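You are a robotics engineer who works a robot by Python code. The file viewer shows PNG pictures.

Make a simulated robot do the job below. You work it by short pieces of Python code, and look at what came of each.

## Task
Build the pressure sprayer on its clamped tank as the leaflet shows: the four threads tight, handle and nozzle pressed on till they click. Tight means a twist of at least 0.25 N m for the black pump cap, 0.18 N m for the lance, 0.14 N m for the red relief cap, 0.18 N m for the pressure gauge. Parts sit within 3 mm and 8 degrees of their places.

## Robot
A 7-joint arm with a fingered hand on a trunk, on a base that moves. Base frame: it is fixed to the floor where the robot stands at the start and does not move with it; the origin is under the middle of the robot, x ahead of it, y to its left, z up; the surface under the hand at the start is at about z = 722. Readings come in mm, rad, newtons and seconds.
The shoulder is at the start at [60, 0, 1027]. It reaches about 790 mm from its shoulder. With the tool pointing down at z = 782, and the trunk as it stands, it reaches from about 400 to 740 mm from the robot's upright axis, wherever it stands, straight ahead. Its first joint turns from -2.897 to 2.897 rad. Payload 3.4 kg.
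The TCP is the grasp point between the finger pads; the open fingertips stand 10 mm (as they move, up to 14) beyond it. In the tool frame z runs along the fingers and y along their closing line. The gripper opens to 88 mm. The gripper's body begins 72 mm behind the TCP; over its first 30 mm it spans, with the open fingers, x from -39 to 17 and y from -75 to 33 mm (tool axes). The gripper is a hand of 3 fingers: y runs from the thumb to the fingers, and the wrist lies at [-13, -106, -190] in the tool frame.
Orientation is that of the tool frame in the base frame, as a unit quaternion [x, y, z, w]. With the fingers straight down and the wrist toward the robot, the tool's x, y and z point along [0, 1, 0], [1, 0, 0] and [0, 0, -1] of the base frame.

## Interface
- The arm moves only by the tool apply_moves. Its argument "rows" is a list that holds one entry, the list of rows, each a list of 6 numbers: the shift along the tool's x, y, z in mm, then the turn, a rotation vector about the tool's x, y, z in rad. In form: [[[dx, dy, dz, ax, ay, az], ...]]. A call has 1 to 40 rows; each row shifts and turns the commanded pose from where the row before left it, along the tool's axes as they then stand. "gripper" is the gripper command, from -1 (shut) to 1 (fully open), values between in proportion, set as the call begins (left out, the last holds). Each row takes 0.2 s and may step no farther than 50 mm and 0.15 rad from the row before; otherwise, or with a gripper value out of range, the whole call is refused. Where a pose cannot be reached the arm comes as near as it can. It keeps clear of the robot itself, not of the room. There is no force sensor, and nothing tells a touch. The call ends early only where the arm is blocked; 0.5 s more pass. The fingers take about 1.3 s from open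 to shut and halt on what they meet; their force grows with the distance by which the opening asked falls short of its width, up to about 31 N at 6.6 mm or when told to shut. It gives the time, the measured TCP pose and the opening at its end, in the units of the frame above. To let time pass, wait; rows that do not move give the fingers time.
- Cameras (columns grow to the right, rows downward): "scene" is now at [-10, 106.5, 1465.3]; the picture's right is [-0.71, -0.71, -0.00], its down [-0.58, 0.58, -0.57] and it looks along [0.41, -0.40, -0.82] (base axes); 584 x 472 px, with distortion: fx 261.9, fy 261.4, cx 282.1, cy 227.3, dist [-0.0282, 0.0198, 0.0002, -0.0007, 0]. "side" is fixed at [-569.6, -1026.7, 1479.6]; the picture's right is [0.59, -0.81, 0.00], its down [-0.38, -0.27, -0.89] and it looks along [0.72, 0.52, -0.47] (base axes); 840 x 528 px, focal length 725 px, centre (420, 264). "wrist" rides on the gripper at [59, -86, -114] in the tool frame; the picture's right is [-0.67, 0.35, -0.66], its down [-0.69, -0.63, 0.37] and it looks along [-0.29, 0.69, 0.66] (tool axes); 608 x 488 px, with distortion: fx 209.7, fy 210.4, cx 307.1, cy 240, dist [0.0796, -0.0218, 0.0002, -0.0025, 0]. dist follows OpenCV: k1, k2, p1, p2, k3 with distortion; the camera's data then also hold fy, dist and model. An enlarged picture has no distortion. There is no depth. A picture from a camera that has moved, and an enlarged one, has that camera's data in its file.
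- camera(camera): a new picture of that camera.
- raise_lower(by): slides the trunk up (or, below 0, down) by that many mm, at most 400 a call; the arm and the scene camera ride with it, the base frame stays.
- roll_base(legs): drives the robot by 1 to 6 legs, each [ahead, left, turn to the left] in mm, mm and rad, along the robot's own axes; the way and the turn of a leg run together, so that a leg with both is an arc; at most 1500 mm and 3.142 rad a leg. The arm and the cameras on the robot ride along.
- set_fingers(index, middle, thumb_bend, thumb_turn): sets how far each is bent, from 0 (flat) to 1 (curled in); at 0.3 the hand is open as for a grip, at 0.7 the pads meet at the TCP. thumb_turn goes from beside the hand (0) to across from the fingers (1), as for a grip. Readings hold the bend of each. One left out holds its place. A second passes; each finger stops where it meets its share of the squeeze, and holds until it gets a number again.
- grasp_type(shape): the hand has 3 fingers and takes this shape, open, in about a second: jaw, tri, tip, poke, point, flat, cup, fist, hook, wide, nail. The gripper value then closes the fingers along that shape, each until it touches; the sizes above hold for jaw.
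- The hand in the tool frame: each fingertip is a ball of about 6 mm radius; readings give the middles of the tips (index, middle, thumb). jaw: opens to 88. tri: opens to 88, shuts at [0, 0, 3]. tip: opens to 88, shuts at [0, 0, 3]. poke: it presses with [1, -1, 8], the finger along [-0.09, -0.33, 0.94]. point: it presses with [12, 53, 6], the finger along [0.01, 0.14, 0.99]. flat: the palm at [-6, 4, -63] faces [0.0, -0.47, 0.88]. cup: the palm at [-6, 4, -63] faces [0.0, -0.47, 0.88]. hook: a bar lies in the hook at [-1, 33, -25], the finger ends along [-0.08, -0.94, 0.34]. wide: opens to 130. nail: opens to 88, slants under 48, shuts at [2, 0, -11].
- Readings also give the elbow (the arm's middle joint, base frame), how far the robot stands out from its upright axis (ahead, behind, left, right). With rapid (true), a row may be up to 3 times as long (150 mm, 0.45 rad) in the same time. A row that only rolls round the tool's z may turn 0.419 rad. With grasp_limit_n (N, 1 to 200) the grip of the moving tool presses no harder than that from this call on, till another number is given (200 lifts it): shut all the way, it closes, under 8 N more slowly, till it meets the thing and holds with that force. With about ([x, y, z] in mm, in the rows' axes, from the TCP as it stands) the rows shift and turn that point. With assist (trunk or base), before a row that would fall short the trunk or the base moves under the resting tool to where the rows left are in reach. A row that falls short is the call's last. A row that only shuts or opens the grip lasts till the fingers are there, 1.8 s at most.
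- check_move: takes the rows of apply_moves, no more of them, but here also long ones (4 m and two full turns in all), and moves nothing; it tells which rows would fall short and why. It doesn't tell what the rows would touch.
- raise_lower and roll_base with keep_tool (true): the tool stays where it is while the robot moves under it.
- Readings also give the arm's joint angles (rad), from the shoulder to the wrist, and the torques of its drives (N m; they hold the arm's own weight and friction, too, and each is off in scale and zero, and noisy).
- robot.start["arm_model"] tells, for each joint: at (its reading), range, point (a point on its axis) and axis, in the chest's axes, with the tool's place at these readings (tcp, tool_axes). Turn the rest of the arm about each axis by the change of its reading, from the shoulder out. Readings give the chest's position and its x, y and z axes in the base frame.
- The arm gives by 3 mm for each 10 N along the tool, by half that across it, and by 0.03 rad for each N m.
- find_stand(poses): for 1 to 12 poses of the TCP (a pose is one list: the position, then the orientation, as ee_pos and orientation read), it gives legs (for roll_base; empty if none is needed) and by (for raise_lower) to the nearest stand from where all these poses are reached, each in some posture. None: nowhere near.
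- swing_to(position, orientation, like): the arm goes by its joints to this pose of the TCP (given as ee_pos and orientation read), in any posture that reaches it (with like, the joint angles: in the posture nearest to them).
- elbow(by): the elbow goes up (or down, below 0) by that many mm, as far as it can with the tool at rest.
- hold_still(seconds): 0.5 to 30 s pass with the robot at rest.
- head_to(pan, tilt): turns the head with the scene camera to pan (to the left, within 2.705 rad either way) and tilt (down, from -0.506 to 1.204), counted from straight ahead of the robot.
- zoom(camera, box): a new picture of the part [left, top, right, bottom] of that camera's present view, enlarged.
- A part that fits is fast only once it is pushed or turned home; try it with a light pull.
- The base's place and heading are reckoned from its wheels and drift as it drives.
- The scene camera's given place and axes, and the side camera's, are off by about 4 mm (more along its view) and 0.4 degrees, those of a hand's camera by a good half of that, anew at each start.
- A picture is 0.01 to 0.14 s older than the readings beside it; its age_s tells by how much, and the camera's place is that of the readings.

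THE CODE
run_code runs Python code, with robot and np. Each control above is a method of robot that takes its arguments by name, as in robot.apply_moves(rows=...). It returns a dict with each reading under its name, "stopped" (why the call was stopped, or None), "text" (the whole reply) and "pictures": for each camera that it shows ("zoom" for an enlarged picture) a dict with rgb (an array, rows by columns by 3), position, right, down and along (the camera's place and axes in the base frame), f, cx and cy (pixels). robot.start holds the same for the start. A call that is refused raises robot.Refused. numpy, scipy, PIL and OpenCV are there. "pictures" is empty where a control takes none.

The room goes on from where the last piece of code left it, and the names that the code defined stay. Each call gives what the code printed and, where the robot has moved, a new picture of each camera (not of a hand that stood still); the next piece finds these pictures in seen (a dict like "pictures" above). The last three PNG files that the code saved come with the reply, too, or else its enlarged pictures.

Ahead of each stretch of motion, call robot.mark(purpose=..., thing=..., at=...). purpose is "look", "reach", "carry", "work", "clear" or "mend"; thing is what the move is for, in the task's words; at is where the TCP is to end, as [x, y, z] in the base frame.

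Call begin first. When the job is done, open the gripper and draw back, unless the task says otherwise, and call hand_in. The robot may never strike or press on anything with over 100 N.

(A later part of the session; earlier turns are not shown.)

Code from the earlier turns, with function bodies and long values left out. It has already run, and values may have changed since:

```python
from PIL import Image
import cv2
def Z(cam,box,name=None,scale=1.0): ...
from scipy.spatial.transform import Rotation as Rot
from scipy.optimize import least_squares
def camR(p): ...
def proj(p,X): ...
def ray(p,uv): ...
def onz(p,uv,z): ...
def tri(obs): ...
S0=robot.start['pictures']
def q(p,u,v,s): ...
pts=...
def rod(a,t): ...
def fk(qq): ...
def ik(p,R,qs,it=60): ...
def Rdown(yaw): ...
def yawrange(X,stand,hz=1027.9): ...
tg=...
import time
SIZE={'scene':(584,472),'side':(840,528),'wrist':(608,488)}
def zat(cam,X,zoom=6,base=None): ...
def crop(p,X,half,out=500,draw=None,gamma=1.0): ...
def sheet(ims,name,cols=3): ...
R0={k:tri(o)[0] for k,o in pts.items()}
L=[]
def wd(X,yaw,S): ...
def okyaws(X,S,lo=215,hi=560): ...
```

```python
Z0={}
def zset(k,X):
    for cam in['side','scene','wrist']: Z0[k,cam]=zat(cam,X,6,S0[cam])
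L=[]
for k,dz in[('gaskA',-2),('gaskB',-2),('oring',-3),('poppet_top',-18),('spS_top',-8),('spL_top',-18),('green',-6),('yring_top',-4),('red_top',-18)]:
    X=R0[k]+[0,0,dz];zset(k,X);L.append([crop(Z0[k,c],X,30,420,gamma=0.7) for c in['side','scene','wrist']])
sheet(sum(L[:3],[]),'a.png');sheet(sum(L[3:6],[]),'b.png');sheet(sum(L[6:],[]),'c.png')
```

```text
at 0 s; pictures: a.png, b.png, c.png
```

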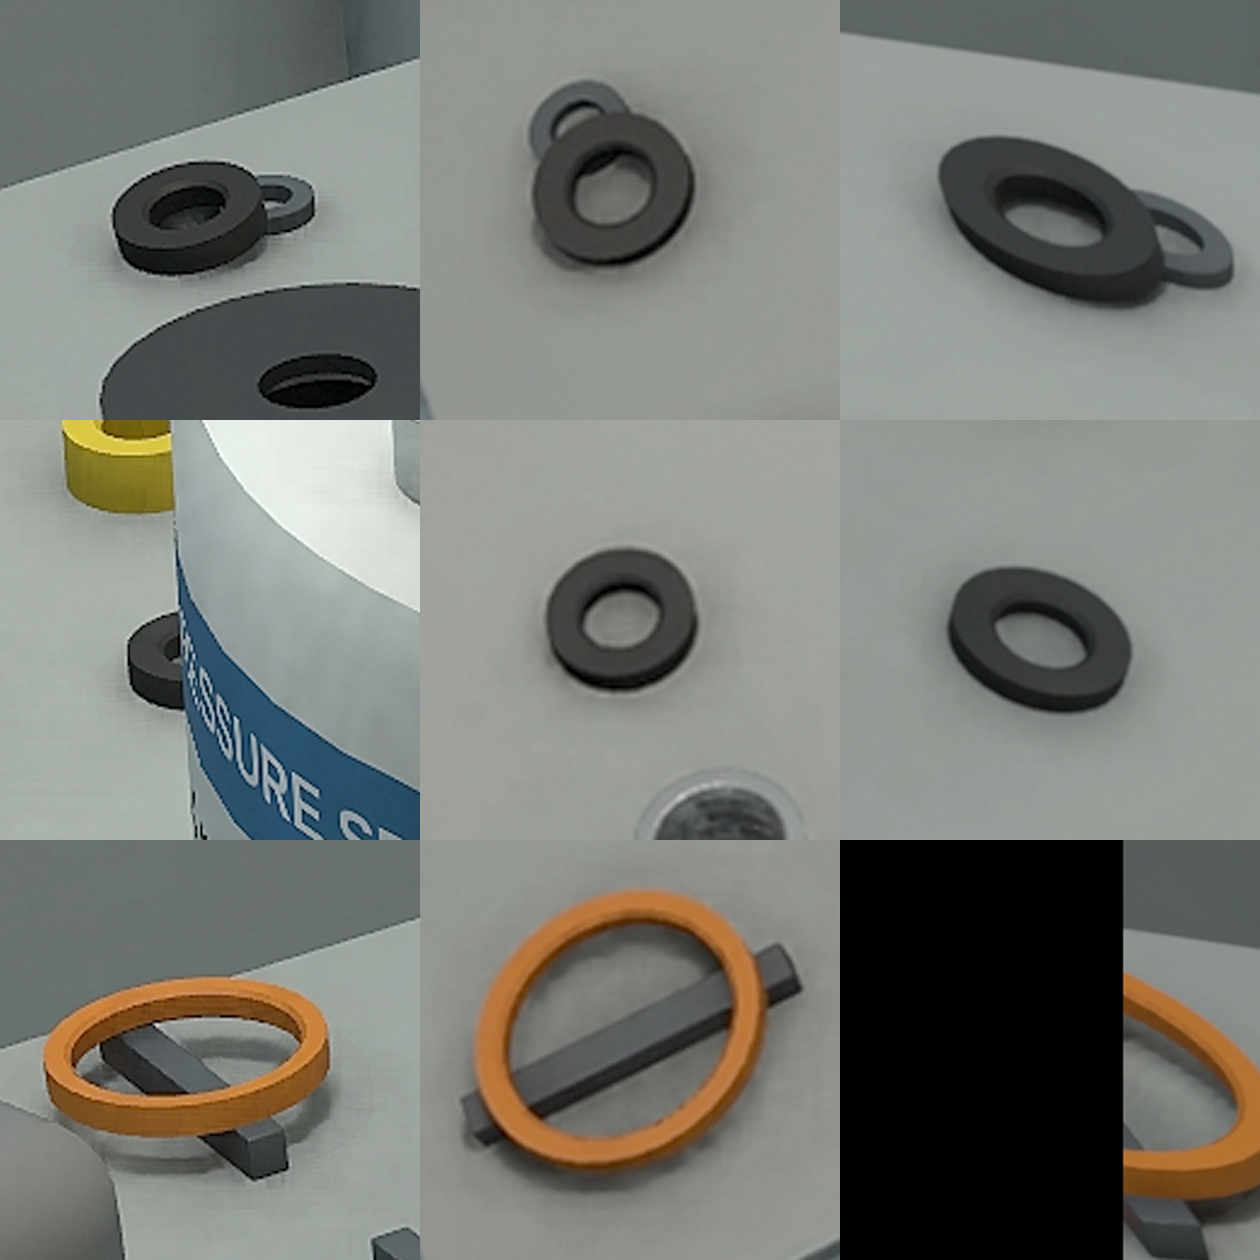

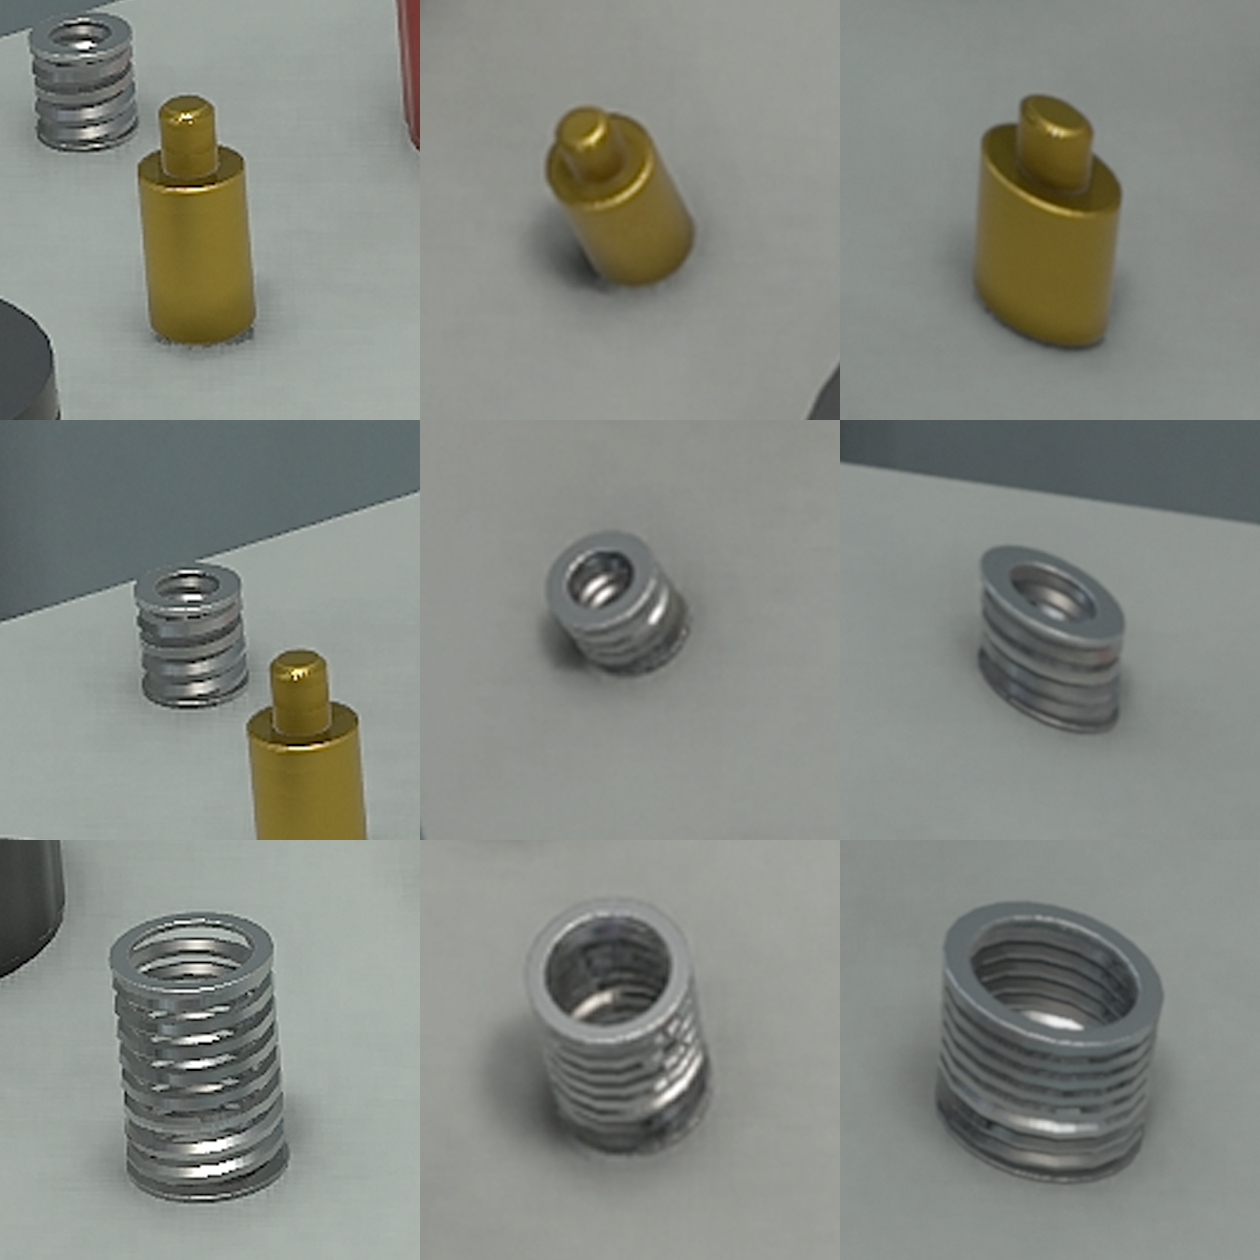

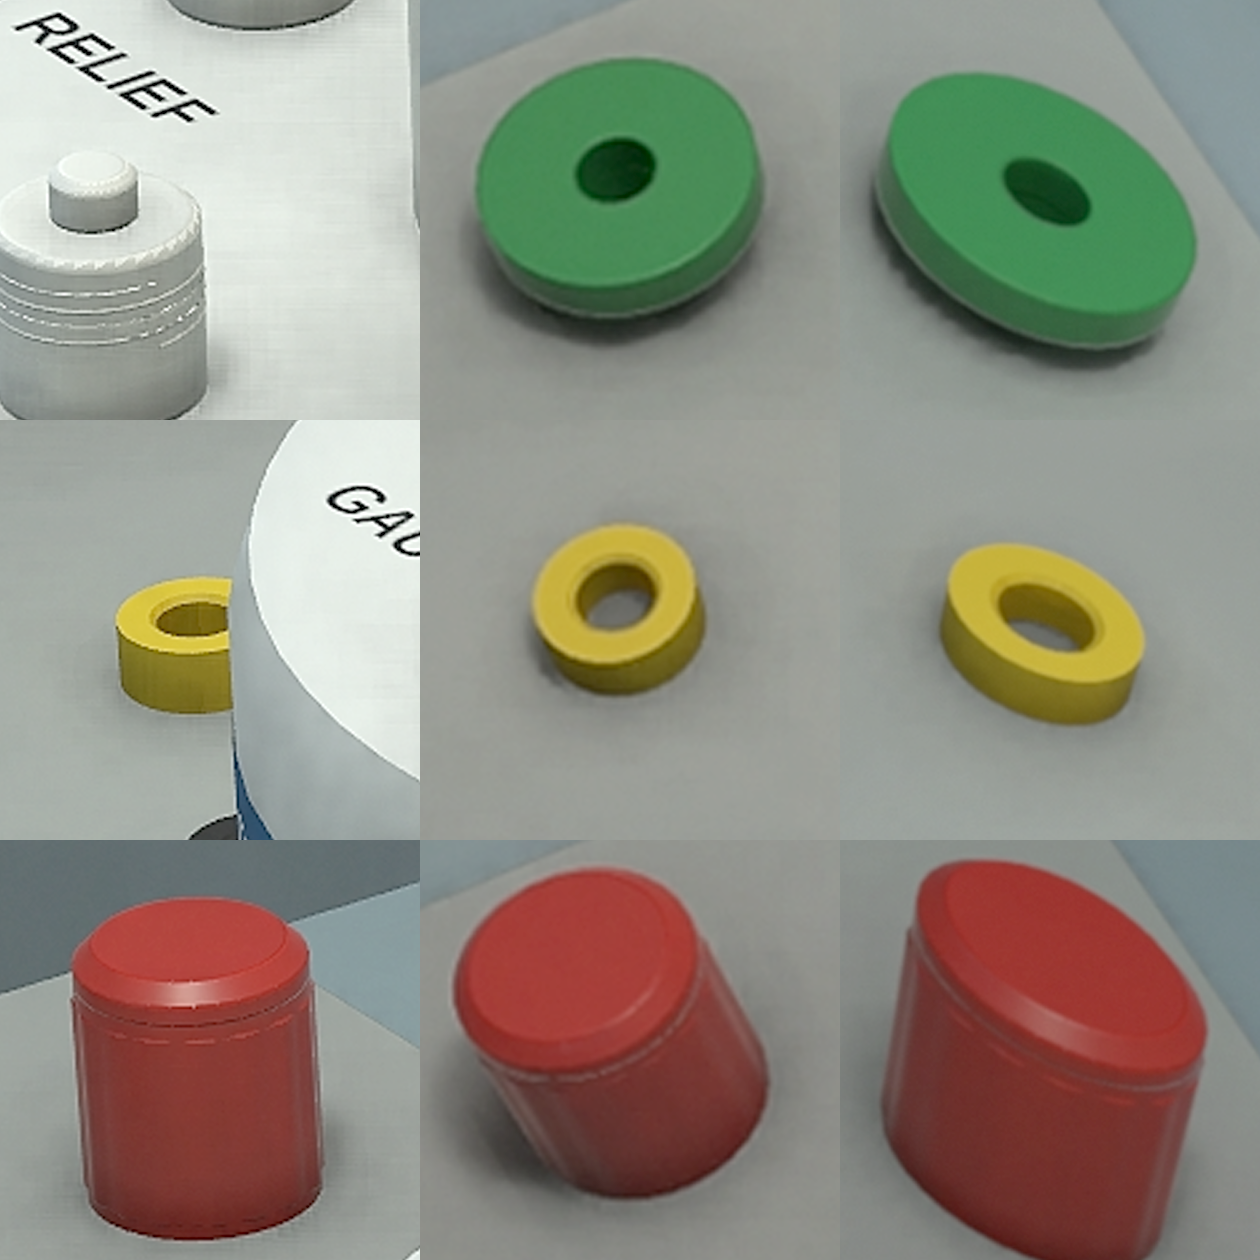

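```python
from scipy.ndimage import map_coordinates, gaussian_filter
CAL={c:np.zeros(6) for c in SIZE}   # camera-frame corrections: shift (mm), rotvec
def corr(p,cal=None):
    if cal is None: cal=CAL[p['cam']]
    raw=p.get('raw',(np.array(p['position'],float),camR(p)))
    R=Rot.from_rotvec(cal[3:]).as_matrix()@raw[1]
    c=dict(p);c['raw']=raw;c['position']=raw[0]+cal[:3]@raw[1];c['right'],c['down'],c['along']=R
    return c
def mpts(model,X,ax,p,n=36):
    X=np.array(X,float);ax=np.array(ax,float)/np.linalg.norm(ax);P=[];T=[]
    for f in model:
        zc=f[2] if f[0]!='s' else (f[2]+f[3])/2
        v=p['position']-(X+ax*zc);h=v-ax*(v@ax);D=np.linalg.norm(h);e1=h/D;e2=np.cross(ax,e1)
        t0=np.arccos(min(1,f[1]/D))
        if f[0]=='c':
            if f[3]=='a':t=np.linspace(0,2*np.pi,n,endpoint=False)
            elif f[3]=='n':t=np.linspace(-t0*.9,t0*.9,n//2)
            elif f[3]=='f':t=np.linspace(t0,2*np.pi-t0,n//2)
            else:t=np.radians(np.linspace(f[3][0],f[3][1],max(4,int(n*abs(f[3][1]-f[3][0])/360))))
            P.append(X+ax*f[2]+f[1]*(np.outer(np.cos(t),e1)+np.outer(np.sin(t),e2)));T.append(np.outer(-np.sin(t),e1)+np.outer(np.cos(t),e2))
        elif f[0]=='s':
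            m=int(np.clip(abs(f[3]-f[2])/1.5,4,20))
            for sg in((-1,1) if len(f)<5 else (f[4],)):
                P.append(X+np.outer(np.linspace(f[2],f[3],m),ax)+f[1]*(np.cos(t0)*e1+sg*np.sin(t0)*e2));T.append(np.tile(ax,(m,1)))
        elif f[0]=='b':
            w=v/np.linalg.norm(v);a1=np.cross(w,[0.1,0.2,1]);a1/=np.linalg.norm(a1);a2=np.cross(w,a1);t=np.linspace(0,2*np.pi,n,endpoint=False)
            P.append(X+ax*f[2]+f[1]*(np.outer(np.cos(t),a1)+np.outer(np.sin(t),a2)));T.append(np.outer(-np.sin(t),a1)+np.outer(np.cos(t),a2))
    P=np.vstack(P);T=np.vstack(T);uv=proj(p,P);t2=proj(p,P+T*.1)-uv;t2/=np.linalg.norm(t2,axis=1)[:,None]+1e-12
    return uv,np.c_[-t2[:,1],t2[:,0]]
def grad(p):
    if '_g' not in p or p['_gid']!=id(p['rgb']):
        im=(p['rgb']/255.)**0.7*255
        p['_g']=[(gaussian_filter(im[...,k],1.0,order=(0,1)),gaussian_filter(im[...,k],1.0,order=(1,0))) for k in range(3)];p['_gid']=id(p['rgb'])
    return p['_g']
def gdir(p,uv,nn):
    s=0
    for gx,gy in grad(p):
        co=[uv[...,1],uv[...,0]]
        s=s+(map_coordinates(gx,co,order=1)*nn[...,0]+map_coordinates(gy,co,order=1)*nn[...,1])**2
    return np.sqrt(s/3)
def pxmm(p,X):return p['f']/np.dot(np.array(X)-p['position'],p['along'])
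def coarse(model,X,ax,p,w):
    uv,nn=mpts(model,X,ax,p);s=pxmm(p,X);st=max(1,w*s/25);r=np.arange(-w*s,w*s+.1,st);D=np.stack(np.meshgrid(r,r),-1).reshape(-1,2)
    g=gdir(p,uv[None]+D[:,None],nn[None]);sc_=np.sqrt(np.minimum(g,25)).mean(1)
    return D[np.argmax(sc_)]
def edges(model,X,ax,p,w,sh=(0,0)):
    uv,nn=mpts(model,X,ax,p);uv=uv+sh;wp=max(2.5,w*pxmm(p,X));r=np.arange(-wp,wp+.01,.25)
    g=gdir(p,uv[:,None]+r[None,:,None]*nn[:,None],nn[:,None])
    pk=np.zeros_like(g,bool);pk[:,1:-1]=(g[:,1:-1]>g[:,:-2])&(g[:,1:-1]>=g[:,2:])
    s=g*pk*np.exp(-r**2/(2*(wp*.8)**2));i=s.argmax(1);m=(g*pk)[np.arange(len(i)),i]
    return uv+r[i][:,None]*nn,nn,np.sqrt(np.clip((m-1.2)/6,0,1))
def fit(model,pics,X0,ax=(0,0,1),w=5,prior=(30,30,30),tilt=0,shape=None,s0=()):
    """model: list, dict by camera, or function of shape params"""
    X0=np.array(X0,float);ax0=np.array(ax,float)/np.linalg.norm(ax)
    if isinstance(pics,dict):pics=[pics]
    def un(x,p):
        m=model(*x[5:]) if callable(model) else model
        if isinstance(m,dict):m=m[p['cam']]
        return m,X0+x[:3],ax0+[x[3],x[4],0]
    x=np.r_[np.zeros(5),s0];sh=[coarse(*un(x,p),p,w) if w>1 else np.zeros(2) for p in pics]
    for it,ww in enumerate((0.9,0.7,0.5,0.5)):
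        E=[edges(*un(x,p),p,ww,sh[k] if it==0 else (0,0)) for k,p in enumerate(pics)]
        def res(x):
            return np.concatenate([((mpts(*un(x,p),p)[0]-e)*nn).sum(1)*wt/0.6 for p,(e,nn,wt) in zip(pics,E)]+[x[:3]/np.array(prior)*3,x[3:5]/max(tilt,1e-5)*3,(x[5:]-s0)/3])
        o=least_squares(res,x,loss='soft_l1' if it<2 else 'cauchy',x_scale=np.r_[1,1,1,.02,.02,np.ones(len(s0))],max_nfev=25);x=o.x
    rr=res(x)[:-len(x)];m,X,a=un(x,pics[0])
    return dict(X=X,ax=a/np.linalg.norm(a),s=x[5:],inl=float((np.abs(rr)<1.3).mean()),model=(model(*x[5:]) if callable(model) else model))
def ov(p,items,X=None,half=30,out=420,gamma=0.7):
    if isinstance(items,dict):items=[items]
    if X is None:X=items[0]['X']
    c=crop(p,X,half,out,gamma=gamma);im=np.ascontiguousarray(c['rgb'])
    for it,col in zip(items,[(255,0,0),(0,255,0),(0,120,255),(255,0,255)]*9):
        m=it['model'];m=m[p['cam']] if isinstance(m,dict) else m
        for u,v in mpts(m,it['X'],it['ax'],c)[0]:
            if abs(u)<5000 and abs(v)<5000:cv2.circle(im,(int(round(u*16)),int(round(v*16))),20,col,-1,cv2.LINE_AA,4)
    return im
def ring(ro,ri,h):return[('c',ro,0,'a'),('c',ro,-h,'n'),('c',ri,-.6,'f')]
def cyl(r,h):return[('c',r,0,'a'),('c',r,-h,'n'),('s',r,-1,-h+1)]
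M={
'gaugepin':[('c',5,-1,'f'),('c',5,-6,'n'),('c',12,-7,(60,130)),('c',12,-7,(-130,-60)),('s',12,-8,-26),('c',12,-27,'n')],
'reliefport':[('c',12,0,'a'),('c',8.25,-1.7,'f'),('s',12,-1,-29),('c',12,-30,'n')],
'lanceport':[('c',12,0,'a'),('c',7.3,-1.7,'f'),('s',12,-1,-23),('c',12,-24,'n')],
'neck':[('c',23.3,0,'a'),('c',16.2,-3.8,'f'),('s',23.3,-1,-43),('c',23.3,-44,'n')],
'gaskA':ring(11,5.7,5),'gaskB':ring(11,5.7,5),'oring':ring(20.3,16.3,4.5),'yring_top':ring(11.5,5.7,10),
'green':[('c',20.5,0,'f'),('c',20.5,-8,'n'),('c',5.7,0,'a')],
'poppet_top':[('c',4,-1,'f'),('s',4,-1,-7),('s',7.5,-11,-33),('c',7.5,-34,'n')],
'spS_top':[('c',7.5,0,'a'),('c',4.6,0,'a'),('c',7.5,-17,'n')],
'spL_top':[('c',11.5,0,'a'),('c',8.8,0,'a'),('c',11.5,-37,'n')],
'red_top':[('c',17,-3,(70,120)),('c',17,-3,(-120,-70)),('s',17.3,-8,-38),('c',17,-41,'n')],
'ball':[('b',6,0)],
'cap_top':[('c',28,0,'a'),('c',7.5,0,'a'),('c',28,-30,'n')],
'gauge':[('c',18.2,0,'a'),('s',21,-2,-13),('c',21,-15,'n')],
'disc':[('c',10,-.7,'f'),('c',1.3,0,'a'),('s',10,-1,-11),('c',10,-12,'n')],
'filter':[('c',6.5,-.7,'f'),('s',6.5,-1,-10)],
'lance_top':[('c',10,0,'a'),('c',7.2,-1.5,'f'),('c',13.7,-18,'n'),('s',5,-30,-70)],
'barrel':[('c',22.7,0,'a'),('c',12.5,-2,'f'),('c',22.7,-8,'n'),('s',15.5,-25,-60)],
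'dip':[('c',5,-1,'f'),('c',12,-6,(-130,130)),('c',12,-14,'n'),('s',4,-28,-60)],
}
for k in['gaugepin','reliefport','lanceport','neck','ball','cap_top','gauge','disc','filter','lance_top','barrel','dip']:zset(k,R0[k]-[0,0,10])
vis={'gaskB':['scene','wrist'],'green':['scene','wrist'],'yring_top':['scene','wrist'],'oring':['side','scene'],'disc':['side','scene'],'lance_top':['side','scene'],'barrel':['side','scene'],'dip':['side','scene']}
def res1(k,cam,X,ax=(0,0,1),w=6):
    p=corr(Z0[k,cam]);f=fit(M[k],p,X,ax,w=w,prior=(3,3,3));return p,f
L=[];F0={}
R0['neck']=tri([(Z0['neck','side'],proj(Z0['neck','side'],R0['neck'])[0]),(Z0['neck','scene'],proj(Z0['neck','scene'],R0['neck'])[0])])[0]
for k in M:
    for cam in vis.get(k,['side','scene','wrist']):
        p,f=res1(k,cam,R0[k]);F0[k,cam]=f;L.append(ov(p,f,f['X']-[0,0,10],36,250))
print(len(L))
sheet(L[:30],'a.png',6);sheet(L[30:],'b.png',6)
```

```text
55
at 0 s; pictures: a.png, b.png
```

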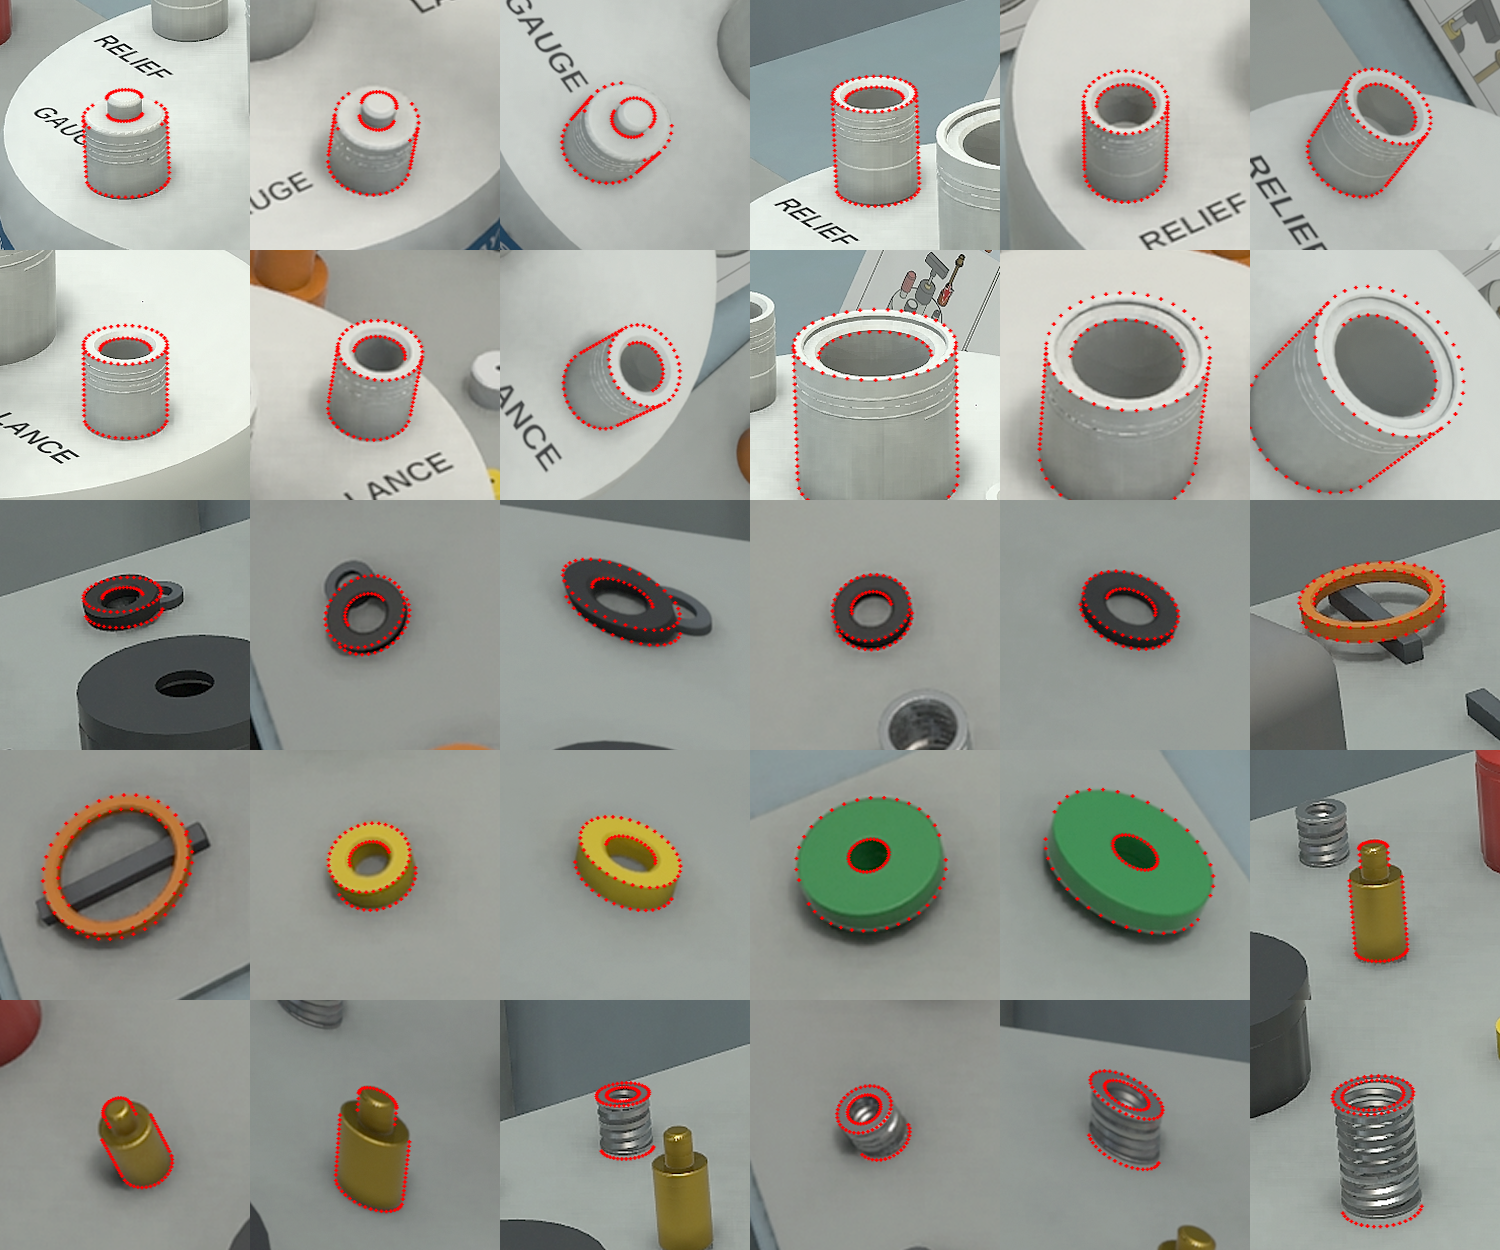

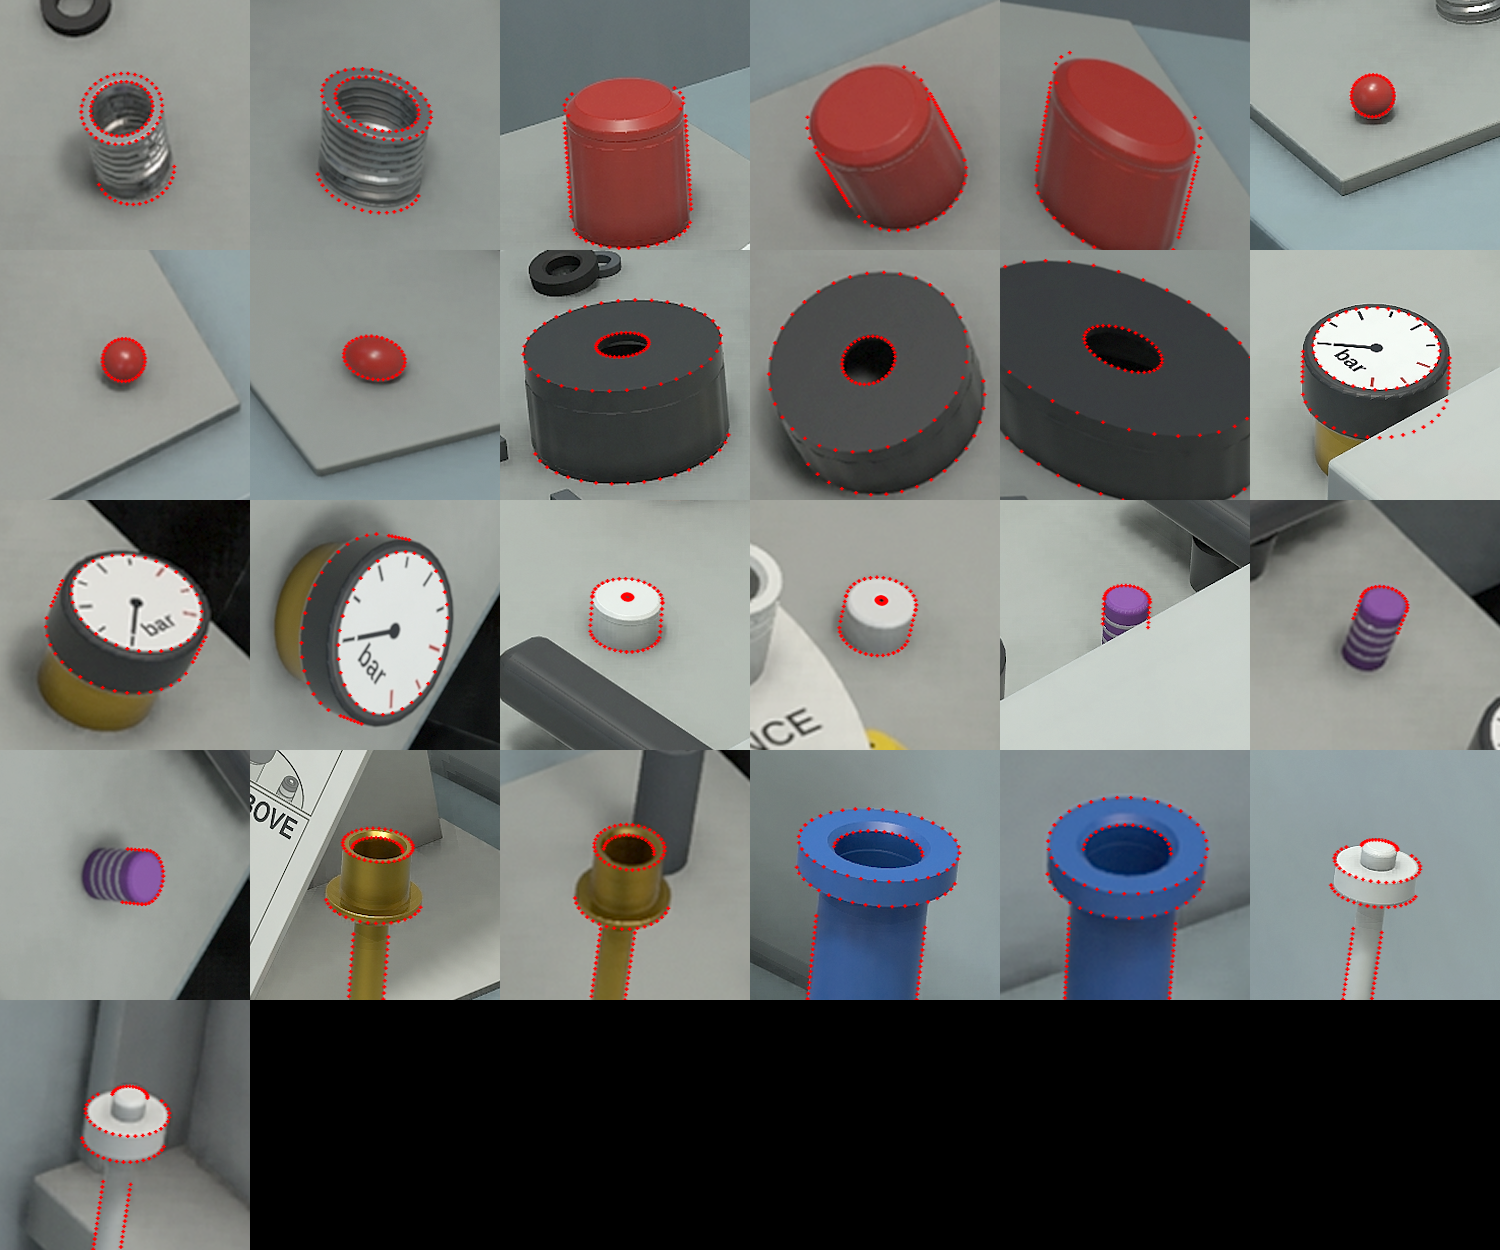

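```python
M['spS_top']=[('c',7.5,0,'a'),('c',4.6,0,'a'),('c',7.5,-15.5,'n')]
M['spL_top']=[('c',11.5,0,'a'),('c',8.8,0,'a'),('c',11.5,-34.5,'n')]
M['red_top']=[('c',14,0,(140,220)),('c',17,-3,(70,120)),('c',17,-3,(-120,-70)),('s',17.2,-8,-36),('c',17,-39.5,'n')]
M['poppet_top']=[('c',4,-1,'f'),('s',4,-1,-7),('s',7.5,-11,-32),('c',7.5,-33,'n')]
M['gauge']=[('c',18.2,0,'a')]
for k in['spS_top','spL_top','red_top','poppet_top','gauge']:
    for cam in['side','scene','wrist']:F0[k,cam]=res1(k,cam,F0[k,cam]['X'],w=2.5)[1]
OBS=[]  # (name, slim picture, uv, stand)
def slim(p):return {k:v for k,v in p.items() if k not in('rgb','_g','_gid')}
for (k,cam),f in F0.items():
    if k in('gaskA','oring'):continue
    p=corr(Z0[k,cam]);OBS.append((k,slim(p),proj(p,f['X'])[0],0))
HT={'gaskB':5,'yring_top':10,'cap_top':30,'ball':6,'disc':12}
HP={'gaugepin':27,'reliefport':30,'lanceport':24,'neck':44}
LM={k:R0[k].copy() for k in R0}
def bundle(OBS,extra=None,verbose=True):
    names=sorted({o[0] for o in OBS});cams=['side','scene','wrist']
    sig={'side':[2.5,2.5,4,.005,.005,.005],'scene':[2.5,2.5,4,.005,.005,.005],'wrist':[1.5,1.5,2.3,.003,.003,.003]}
    x0=np.r_[np.concatenate([CAL[c] for c in cams]),np.concatenate([LM[n] for n in names])]
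    def un(x):return {c:x[6*i:6*i+6] for i,c in enumerate(cams)},{n:x[18+3*i:21+3*i] for i,n in enumerate(names)}
    def res(x):
        C,P=un(x);r=[]
        for k,p,uv,st in OBS:
            c=corr(p,C[p['cam']]);r.append((proj(c,P[k])[0]-uv)/pxmm(c,P[k])/0.2)
        r+= [C[c]/sig[c] for c in cams]
        for H in(HT,HP):
            z=np.array([P[k][2]-h for k,h in H.items()]);r.append((z-z.mean())/0.5)
        return np.concatenate(r)
    o=least_squares(res,x0,loss='soft_l1',x_scale=np.r_[np.tile([1,1,1,.002,.002,.002],3),np.ones(3*len(names))]);C,P=un(o.x);r=res(o.x)
    if verbose:
        for c in cams:print(c,C[c][:3],np.degrees(C[c][3:]))
        for n in names:print(n,P[n],[(OBS[i][1]['cam'][:2],round(float(np.linalg.norm(r[2*i:2*i+2])*.2),2)) for i in range(len(OBS)) if OBS[i][0]==n])
    return C,P
C,P=bundle(OBS);CAL.update(C);LM.update(P)
```

```text
side [-1.97  0.25  1.4 ] [-0.02 -0.18  0.05]
scene [-3.06  2.86  0.46] [0.04 0.06 0.26]
wrist [3.22 0.73 0.16] [-0.26  0.07  0.02]
ball [ 276.23 -107.97  735.23] [('si', 0.13), ('sc', 0.17), ('wr', 0.09)]
barrel [ 555.34 -552.28  862.51] [('si', 0.04), ('sc', 0.04)]
cap_top [362.48   4.05 759.29] [('si', 0.05), ('sc', 0.08), ('wr', 0.08)]
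dip [ 525.69 -657.87  912.75] [('si', 0.08), ('sc', 0.08)]
disc [ 359.39 -551.38  740.88] [('si', 0.03), ('sc', 0.04)]
filter [ 236.84 -586.6   752.32] [('si', 0.05), ('sc', 0.11), ('wr', 0.05)]
gaskB [ 393.36 -110.19  733.72] [('sc', 0.06), ('wr', 0.08)]
gauge [ 169.21 -563.07  766.78] [('si', 0.01), ('sc', 0.05), ('wr', 0.03)]
gaugepin [ 253.28 -292.4   909.8 ] [('si', 0.03), ('sc', 0.02), ('wr', 0.02)]
green [495.09 -97.1  744.59] [('sc', 0.05), ('wr', 0.05)]
lance_top [ 440.19 -520.25  858.5 ] [('si', 0.01), ('sc', 0.01)]
lanceport [ 303.17 -380.7   906.95] [('si', 0.12), ('sc', 0.1), ('wr', 0.01)]
neck [ 322.31 -311.7   926.93] [('si', 0.03), ('sc', 0.11), ('wr', 0.08)]
poppet_top [443.22  16.18 764.3 ] [('si', 0.12), ('sc', 0.24), ('wr', 0.08)]
red_top [518.92  23.36 768.28] [('si', 0.02), ('sc', 0.17), ('wr', 0.12)]
reliefport [ 341.55 -242.61  912.13] [('si', 0.09), ('sc', 0.08), ('wr', 0.07)]
spL_top [339.42 -87.36 763.13] [('si', 0.05), ('sc', 0.05), ('wr', 0.05)]
spS_top [479.27  74.18 744.28] [('si', 0.04), ('sc', 0.07), ('wr', 0.1)]
yring_top [432.21 -63.46 738.87] [('sc', 0.05), ('wr', 0.06)]
at 0 s; pictures: none, as the robot has not moved
```

```python
L=[]
for k,cams in[('gaskA',['side','scene','wrist']),('gaskB',['scene','wrist']),('oring',['side','scene'])]:
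    ps=[corr(Z0[k,c]) for c in cams]
    X=tri([(p,proj(corr(Z0[k,p['cam']],np.zeros(6)),F0[k,p['cam']]['X'])[0]) for p in ps])[0]
    s0=(11,5.7,5) if k!='oring' else (20.3,16.3,4.5)
    f=fit(ring,ps,X,w=1,tilt=0.5,s0=s0);f=fit(ring,ps,f['X'],f['ax'],w=1,tilt=0.5,s0=f['s'])
    print(k,f['X'],f['ax'].round(3).tolist(),f['s'],f['inl']);L+=[ov(p,f,half=24 if k=='oring' else 16,out=360) for p in ps];F0[k]=f;LM[k]=f['X']
sheet(L,'a.png',4)
def pose(r):return np.array(r['ee_pos'],float),Rot.from_quat(r['orientation']).as_matrix()
ST=robot.start
def tips(r):p,R=pose(r);return p+np.array(r['fingertips'])@R.T
L=[]
for cam in['side','wrist','scene']:
    for i in(0,2):
        X=tips(ST)[i];p=corr(zat(cam,X,6 if cam!='wrist' else 4,S0[cam]))
        L.append(ov(p,[dict(X=t,ax=(0,0,1),model=[('b',6,0)]) for t in tips(ST)],X+[0,0,8],28,480,gamma=.6))
sheet([L[i] for i in(0,2,4,1,3,5)],'b.png',3)
```

```text
gaskA [421.53  92.99 735.02] [-0.177, 0.006, 0.984] [10.74  5.47  4.85] 0.8796296296296297
gaskB [ 393.44 -110.19  733.45] [-0.008, 0.004, 1.0] [10.67  5.46  4.42] 0.8819444444444444
oring [351.94 109.03 740.2 ] [0.001, 0.002, 1.0] [19.88 16.07  4.88] 0.9444444444444444
at 0 s; pictures: a.png, b.png
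```

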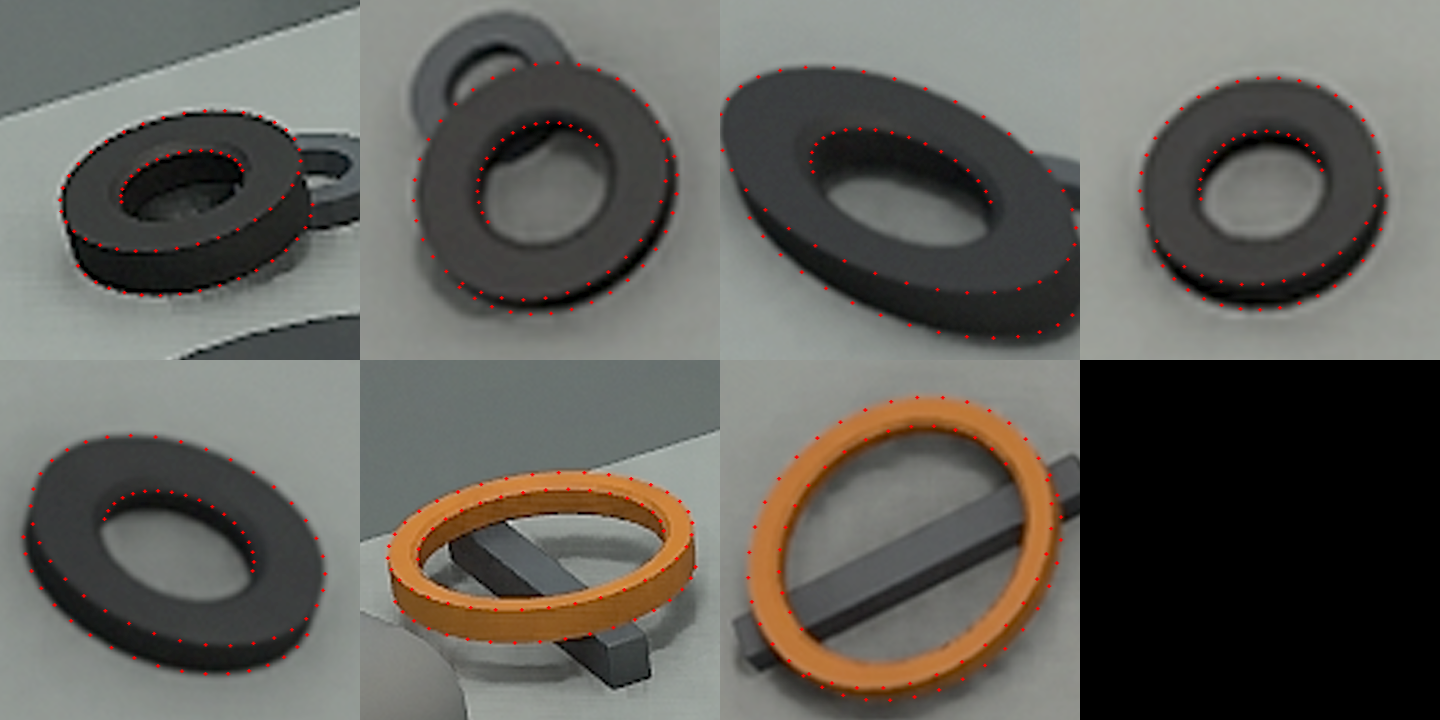

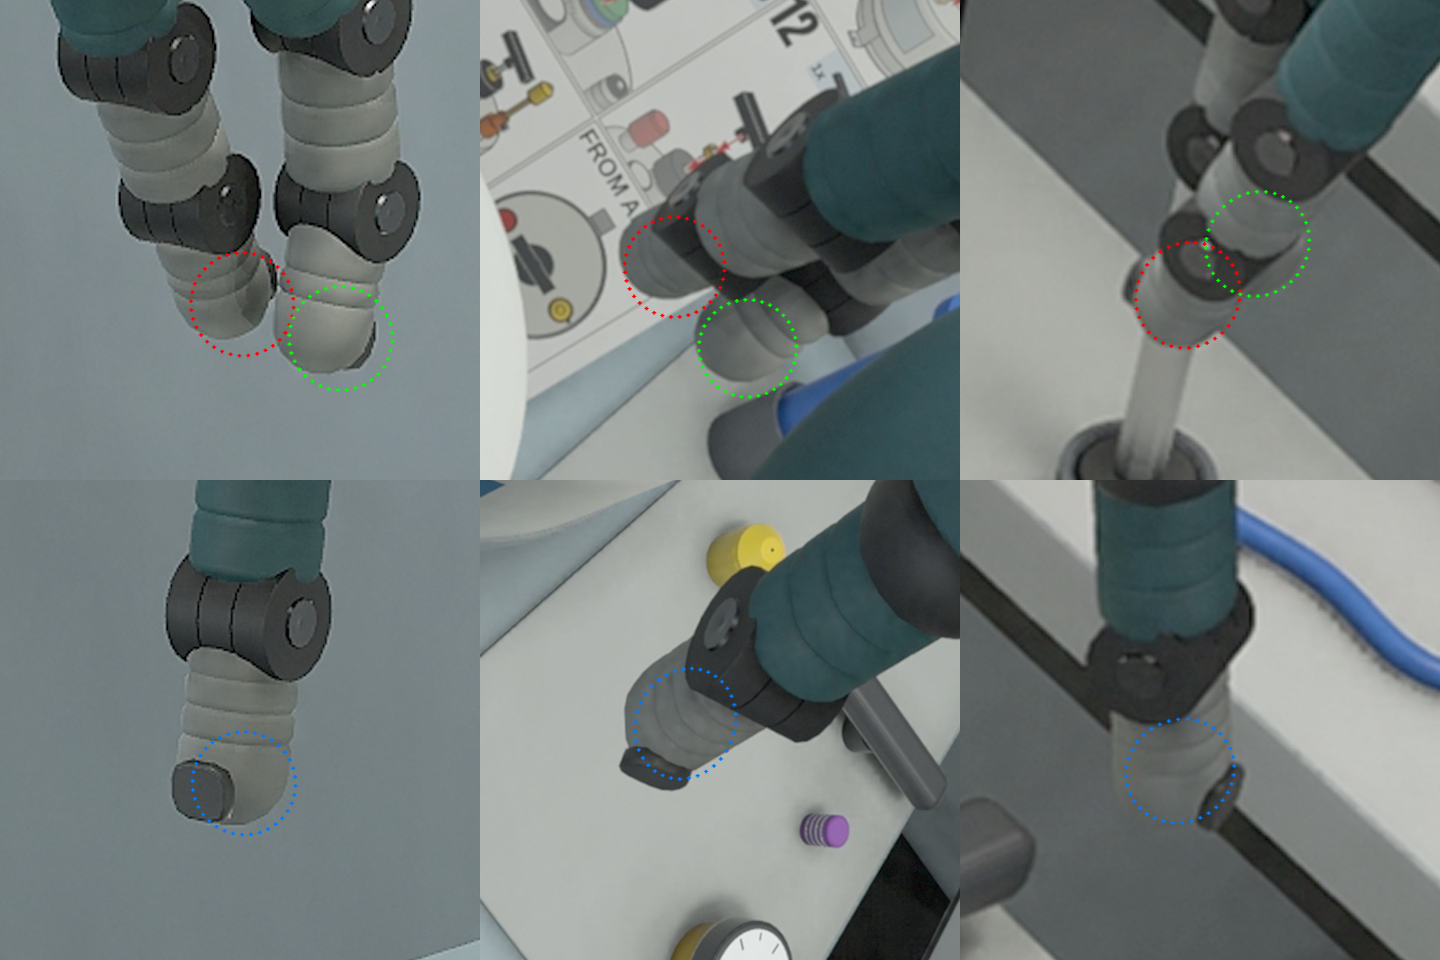

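```python
from scipy.spatial.transform import Slerp
TIPOBS=[]
for cam,i,d in[('side',0,(-16,-11)),('side',1,(-16,-15)),('side',2,(-10,-13)),('wrist',0,(-7,-15)),('wrist',1,(-2,-16)),('wrist',2,(-6,-11)),('scene',0,(-2,1)),('scene',2,(-8,-3))]:
    X=tips(ST)[i];p=corr(zat(cam,X,6,S0[cam]));TIPOBS.append((X,slim(p),proj(p,X)[0]+np.array(d)/8.57*pxmm(p,X)))
SIG={'side':[2.5,2.5,4,.005,.005,.005],'scene':[2.5,2.5,4,.005,.005,.005],'wrist':[1.5,1.5,2.3,.003,.003,.003]}
def bundle(OBS,verbose=True,tipsig=0.8):
    names=sorted({o[0] for o in OBS});cams=['side','scene','wrist']
    vs=sorted({o[3] for o in OBS if o[3]!=0})   # views with their own small pose noise
    x0=np.r_[np.concatenate([CAL[c] for c in cams]),np.concatenate([LM[n] for n in names]),np.zeros(6*len(vs))];n0=18+3*len(names)
    def un(x):return {c:x[6*i:6*i+6] for i,c in enumerate(cams)},{n:x[18+3*i:21+3*i] for i,n in enumerate(names)},{v:x[n0+6*i:n0+6*i+6] for i,v in enumerate(vs)}
    pre=[(k,p['cam'],p['raw'][0],p['raw'][1],np.array([(uv[0]-p['cx'])/p['f'],(uv[1]-p['cy'])/p['f']]),v) for k,p,uv,v in OBS+[(X,p,uv,0) for X,p,uv in TIPOBS]]
    def res(x):
        C,P,V=un(x);r=[];RR={}
        for k,cam,o,R,n,v in pre:
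            if (cam,v) not in RR:
                c=C[cam]+(V[v] if v!=0 and cam=='wrist' else 0);RR[cam,v]=(c[:3],Rot.from_rotvec(c[3:]).as_matrix())
            t,Q=RR[cam,v];X=P[k] if isinstance(k,str) else k
            c=Q@(R@(X-o)-t);r.append((c[:2]-n*c[2])/(0.2 if isinstance(k,str) else tipsig))
        r+= [C[c]/SIG[c] for c in cams]+[V[v]/[.2,.2,.2,.001,.001,.001] for v in vs]
        for H in(HT,HP):
            z=np.array([P[k][2]-h for k,h in H.items() if k in P]);r.append((z-z.mean())/0.5)
        return np.concatenate(r)
    o=least_squares(res,x0,loss='soft_l1',x_scale=np.r_[np.tile([1,1,1,.002,.002,.002],3),np.ones(3*len(names)),np.tile([1,1,1,.002,.002,.002],len(vs))]);C,P,V=un(o.x);r=res(o.x)
    if verbose:
        for c in cams:print(c,C[c][:3],np.degrees(C[c][3:]))
        for n in names:print(n,P[n],' '.join('%s%.2f'%(OBS[i][1]['cam'][:2],np.linalg.norm(r[2*i:2*i+2])*.2) for i in range(len(OBS)) if OBS[i][0]==n))
        print('tips',r[2*len(OBS):2*len(pre)]*tipsig)
        for v in vs:print('view',v,V[v][:3],np.degrees(V[v][3:]))
    return C,P
for k in('gaskA','oring'):
    for cam in vis.get(k,['side','scene','wrist']):
        p=corr(Z0[k,cam]);f=fit(F0[k]['model'],p,F0[k]['X'],F0[k]['ax'],w=1,prior=(2,2,2));OBS.append((k,slim(p),proj(p,f['X'])[0],0))
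HT['gaskB']=4.8
C,P=bundle(OBS);CAL.update(C);LM.update(P)

def rows_for(wps,start=None,v=40,w=0.13,blend=40,acc=0.34,vend=None):
    """smooth rows through waypoints (pos,R); corners rounded; eased at both ends"""
    p0,R0_=start if start is not None else pose(ST)
    Ps=[np.array(p0,float)]+[np.array(a[0],float) for a in wps];Rs=[R0_]+[a[1] for a in wps]
    n=len(Ps)-1;ln=[np.linalg.norm(Ps[i+1]-Ps[i]) for i in range(n)]
    rv=[Rot.from_matrix(Rs[i+1]@Rs[i].T).as_rotvec() for i in range(n)]
    bl=blend if hasattr(blend,'__len__') else [blend]*n
    def seg(i,t):return Ps[i]+(Ps[i+1]-Ps[i])*t,Rot.from_rotvec(rv[i]*t)*Rot.from_matrix(Rs[i])
    D=[];t0=0
    for i in range(n):
        t1=1 if i==n-1 else 1-min(.5,bl[i]/max(ln[i],1e-6))
        D+=[seg(i,t) for t in np.linspace(t0,t1,40)]
        if i<n-1:
            t0=min(.5,bl[i]/max(ln[i+1],1e-6))
            for s in np.linspace(0,1,22)[1:-1]:
                a=seg(i,t1+(1-t1)*s);b=seg(i+1,t0*s)
                D.append((a[0]*(1-s)+b[0]*s,Rot.from_rotvec((b[1]*a[1].inv()).as_rotvec()*s)*a[1]))
    PP=np.array([d[0] for d in D]);RR=Rot.concatenate([d[1] for d in D])
    ds=np.maximum(np.linalg.norm(np.diff(PP,axis=0),axis=1)/v,(RR[1:]*RR[:-1].inv()).magnitude()/w)+1e-9
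    s=np.r_[0,np.cumsum(ds)];S=s[-1]
    for N in range(1,400):
        st=np.minimum(1,np.minimum(acc*np.arange(1,N+1),(vend or acc)*np.arange(N,0,-1)))
        if st.sum()>=S:break
    ss=np.clip(np.cumsum(st)*S/st.sum(),0,S);sl=Slerp(s,RR)
    rows=[];p,R=Ps[0],Rs[0]
    for t in ss:
        pn=np.array([np.interp(t,s,PP[:,k]) for k in range(3)]);Rn=sl(t).as_matrix()
        rows.append([round(float(x),5) for x in np.r_[R.T@(pn-p),Rot.from_matrix(R.T@Rn).as_rotvec()]]);p,R=pn,Rn
    return rows
def show(r):
    p,R=pose(r);print('t',r['time'],'pos',p,'yaw %.1f'%np.degrees(np.arctan2(R[1,1],R[0,1])),'z-axis',R[:,2].round(3).tolist(),'gap',r['finger_gap'],'stopped',r['stopped'],'\n  tips',r['fingertips'],'q',r['joint angles'],'\n  tq',r['joint torques'],'chest z',r['chest position'][2])
def mv(rows,quiet=False,**kw):
    global ST
    for i in range(0,len(rows),40):
        ST=robot.apply_moves(rows=[rows[i:i+40]],**kw)
        if ST['stopped']:break
    if not quiet or ST['stopped']:show(ST)
    return ST
def chk(rows):
    t=robot.check_move(rows=[rows])['text'];print(len(rows),'rows:',t);return t
def G(mm):return float(np.clip(mm/44-1,-1,1))
def tilt_to(R,up):
    up=np.array(up,float)/np.linalg.norm(up);c=np.cross([0,0,1],up);s=np.linalg.norm(c)
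    return R if s<1e-9 else Rot.from_rotvec(c/s*np.arcsin(s)).as_matrix()@R
def mark(purpose,thing,at):robot.mark(purpose=purpose,thing=thing,at=[float(x) for x in at])
RA=tilt_to(Rdown(-90),F0['gaskA']['ax'])
hov=LM['gaskA']+RA@[2,0,-32]
rows=rows_for([((400,-190,1000),Rdown(-30)),(hov+[-5,-15,70],tilt_to(Rdown(-85),[-.1,0,1])),(hov,RA)],blend=[100,40])
chk(rows)
```

```text
side [-1.28  1.26 -1.02] [ 0.02 -0.23  0.01]
scene [-2.86  2.41  1.24] [0.06 0.   0.23]
wrist [3.7  2.18 1.28] [-0.19  0.06 -0.01]
ball [ 276.47 -109.53  733.37] si0.11 sc0.15 wr0.08
barrel [ 555.71 -554.91  860.78] si0.04 sc0.04
cap_top [363.03   2.6  757.38] si0.07 sc0.09 wr0.08
dip [ 525.92 -660.64  911.15] si0.09 sc0.09
disc [ 359.32 -553.82  739.07] si0.03 sc0.04
filter [ 236.51 -588.97  750.64] si0.04 sc0.11 wr0.06
gaskA [422.22  91.56 733.09] si0.09 sc0.09 wr0.02
gaskB [ 393.84 -111.88  731.72] sc0.05 wr0.06
gauge [ 168.79 -565.32  765.17] si0.01 sc0.05 wr0.03
gaugepin [ 253.4  -294.24  908.31] si0.04 sc0.02 wr0.02
green [495.76 -98.87 742.56] sc0.06 wr0.06
lance_top [ 440.38 -522.7   856.83] si0.01 sc0.01
lanceport [ 303.29 -382.75  905.44] si0.12 sc0.10 wr0.01
neck [ 322.55 -313.64  925.42] si0.03 sc0.11 wr0.08
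oring [352.57 107.77 738.24] si0.00 sc0.00
poppet_top [443.93  14.67 762.34] si0.13 sc0.26 wr0.07
red_top [519.79  21.79 766.26] si0.01 sc0.15 wr0.13
reliefport [ 341.9  -244.45  910.57] si0.08 sc0.08 wr0.07
spL_top [339.82 -88.95 761.26] si0.05 sc0.04 wr0.06
spS_top [480.1   72.74 742.23] si0.03 sc0.08 wr0.10
yring_top [432.78 -65.11 736.91] sc0.05 wr0.06
tips [ 0.26 -0.24  0.25  0.22 -0.23  0.02  0.33  0.03 -0.19  0.2  -0.02  0.23 -0.59 -0.14  0.23  0.37]
18 rows: every row is in reach
fingertips at the last pose, as now bent (base frame): [[424.0, 43.0, 765.0], [411.0, 42.0, 761.0], [419.0, 142.0, 764.0]]
at 0 s; pictures: scene, wrist, side, 118_zoom.png, 119_zoom.png, 120_zoom.png
```

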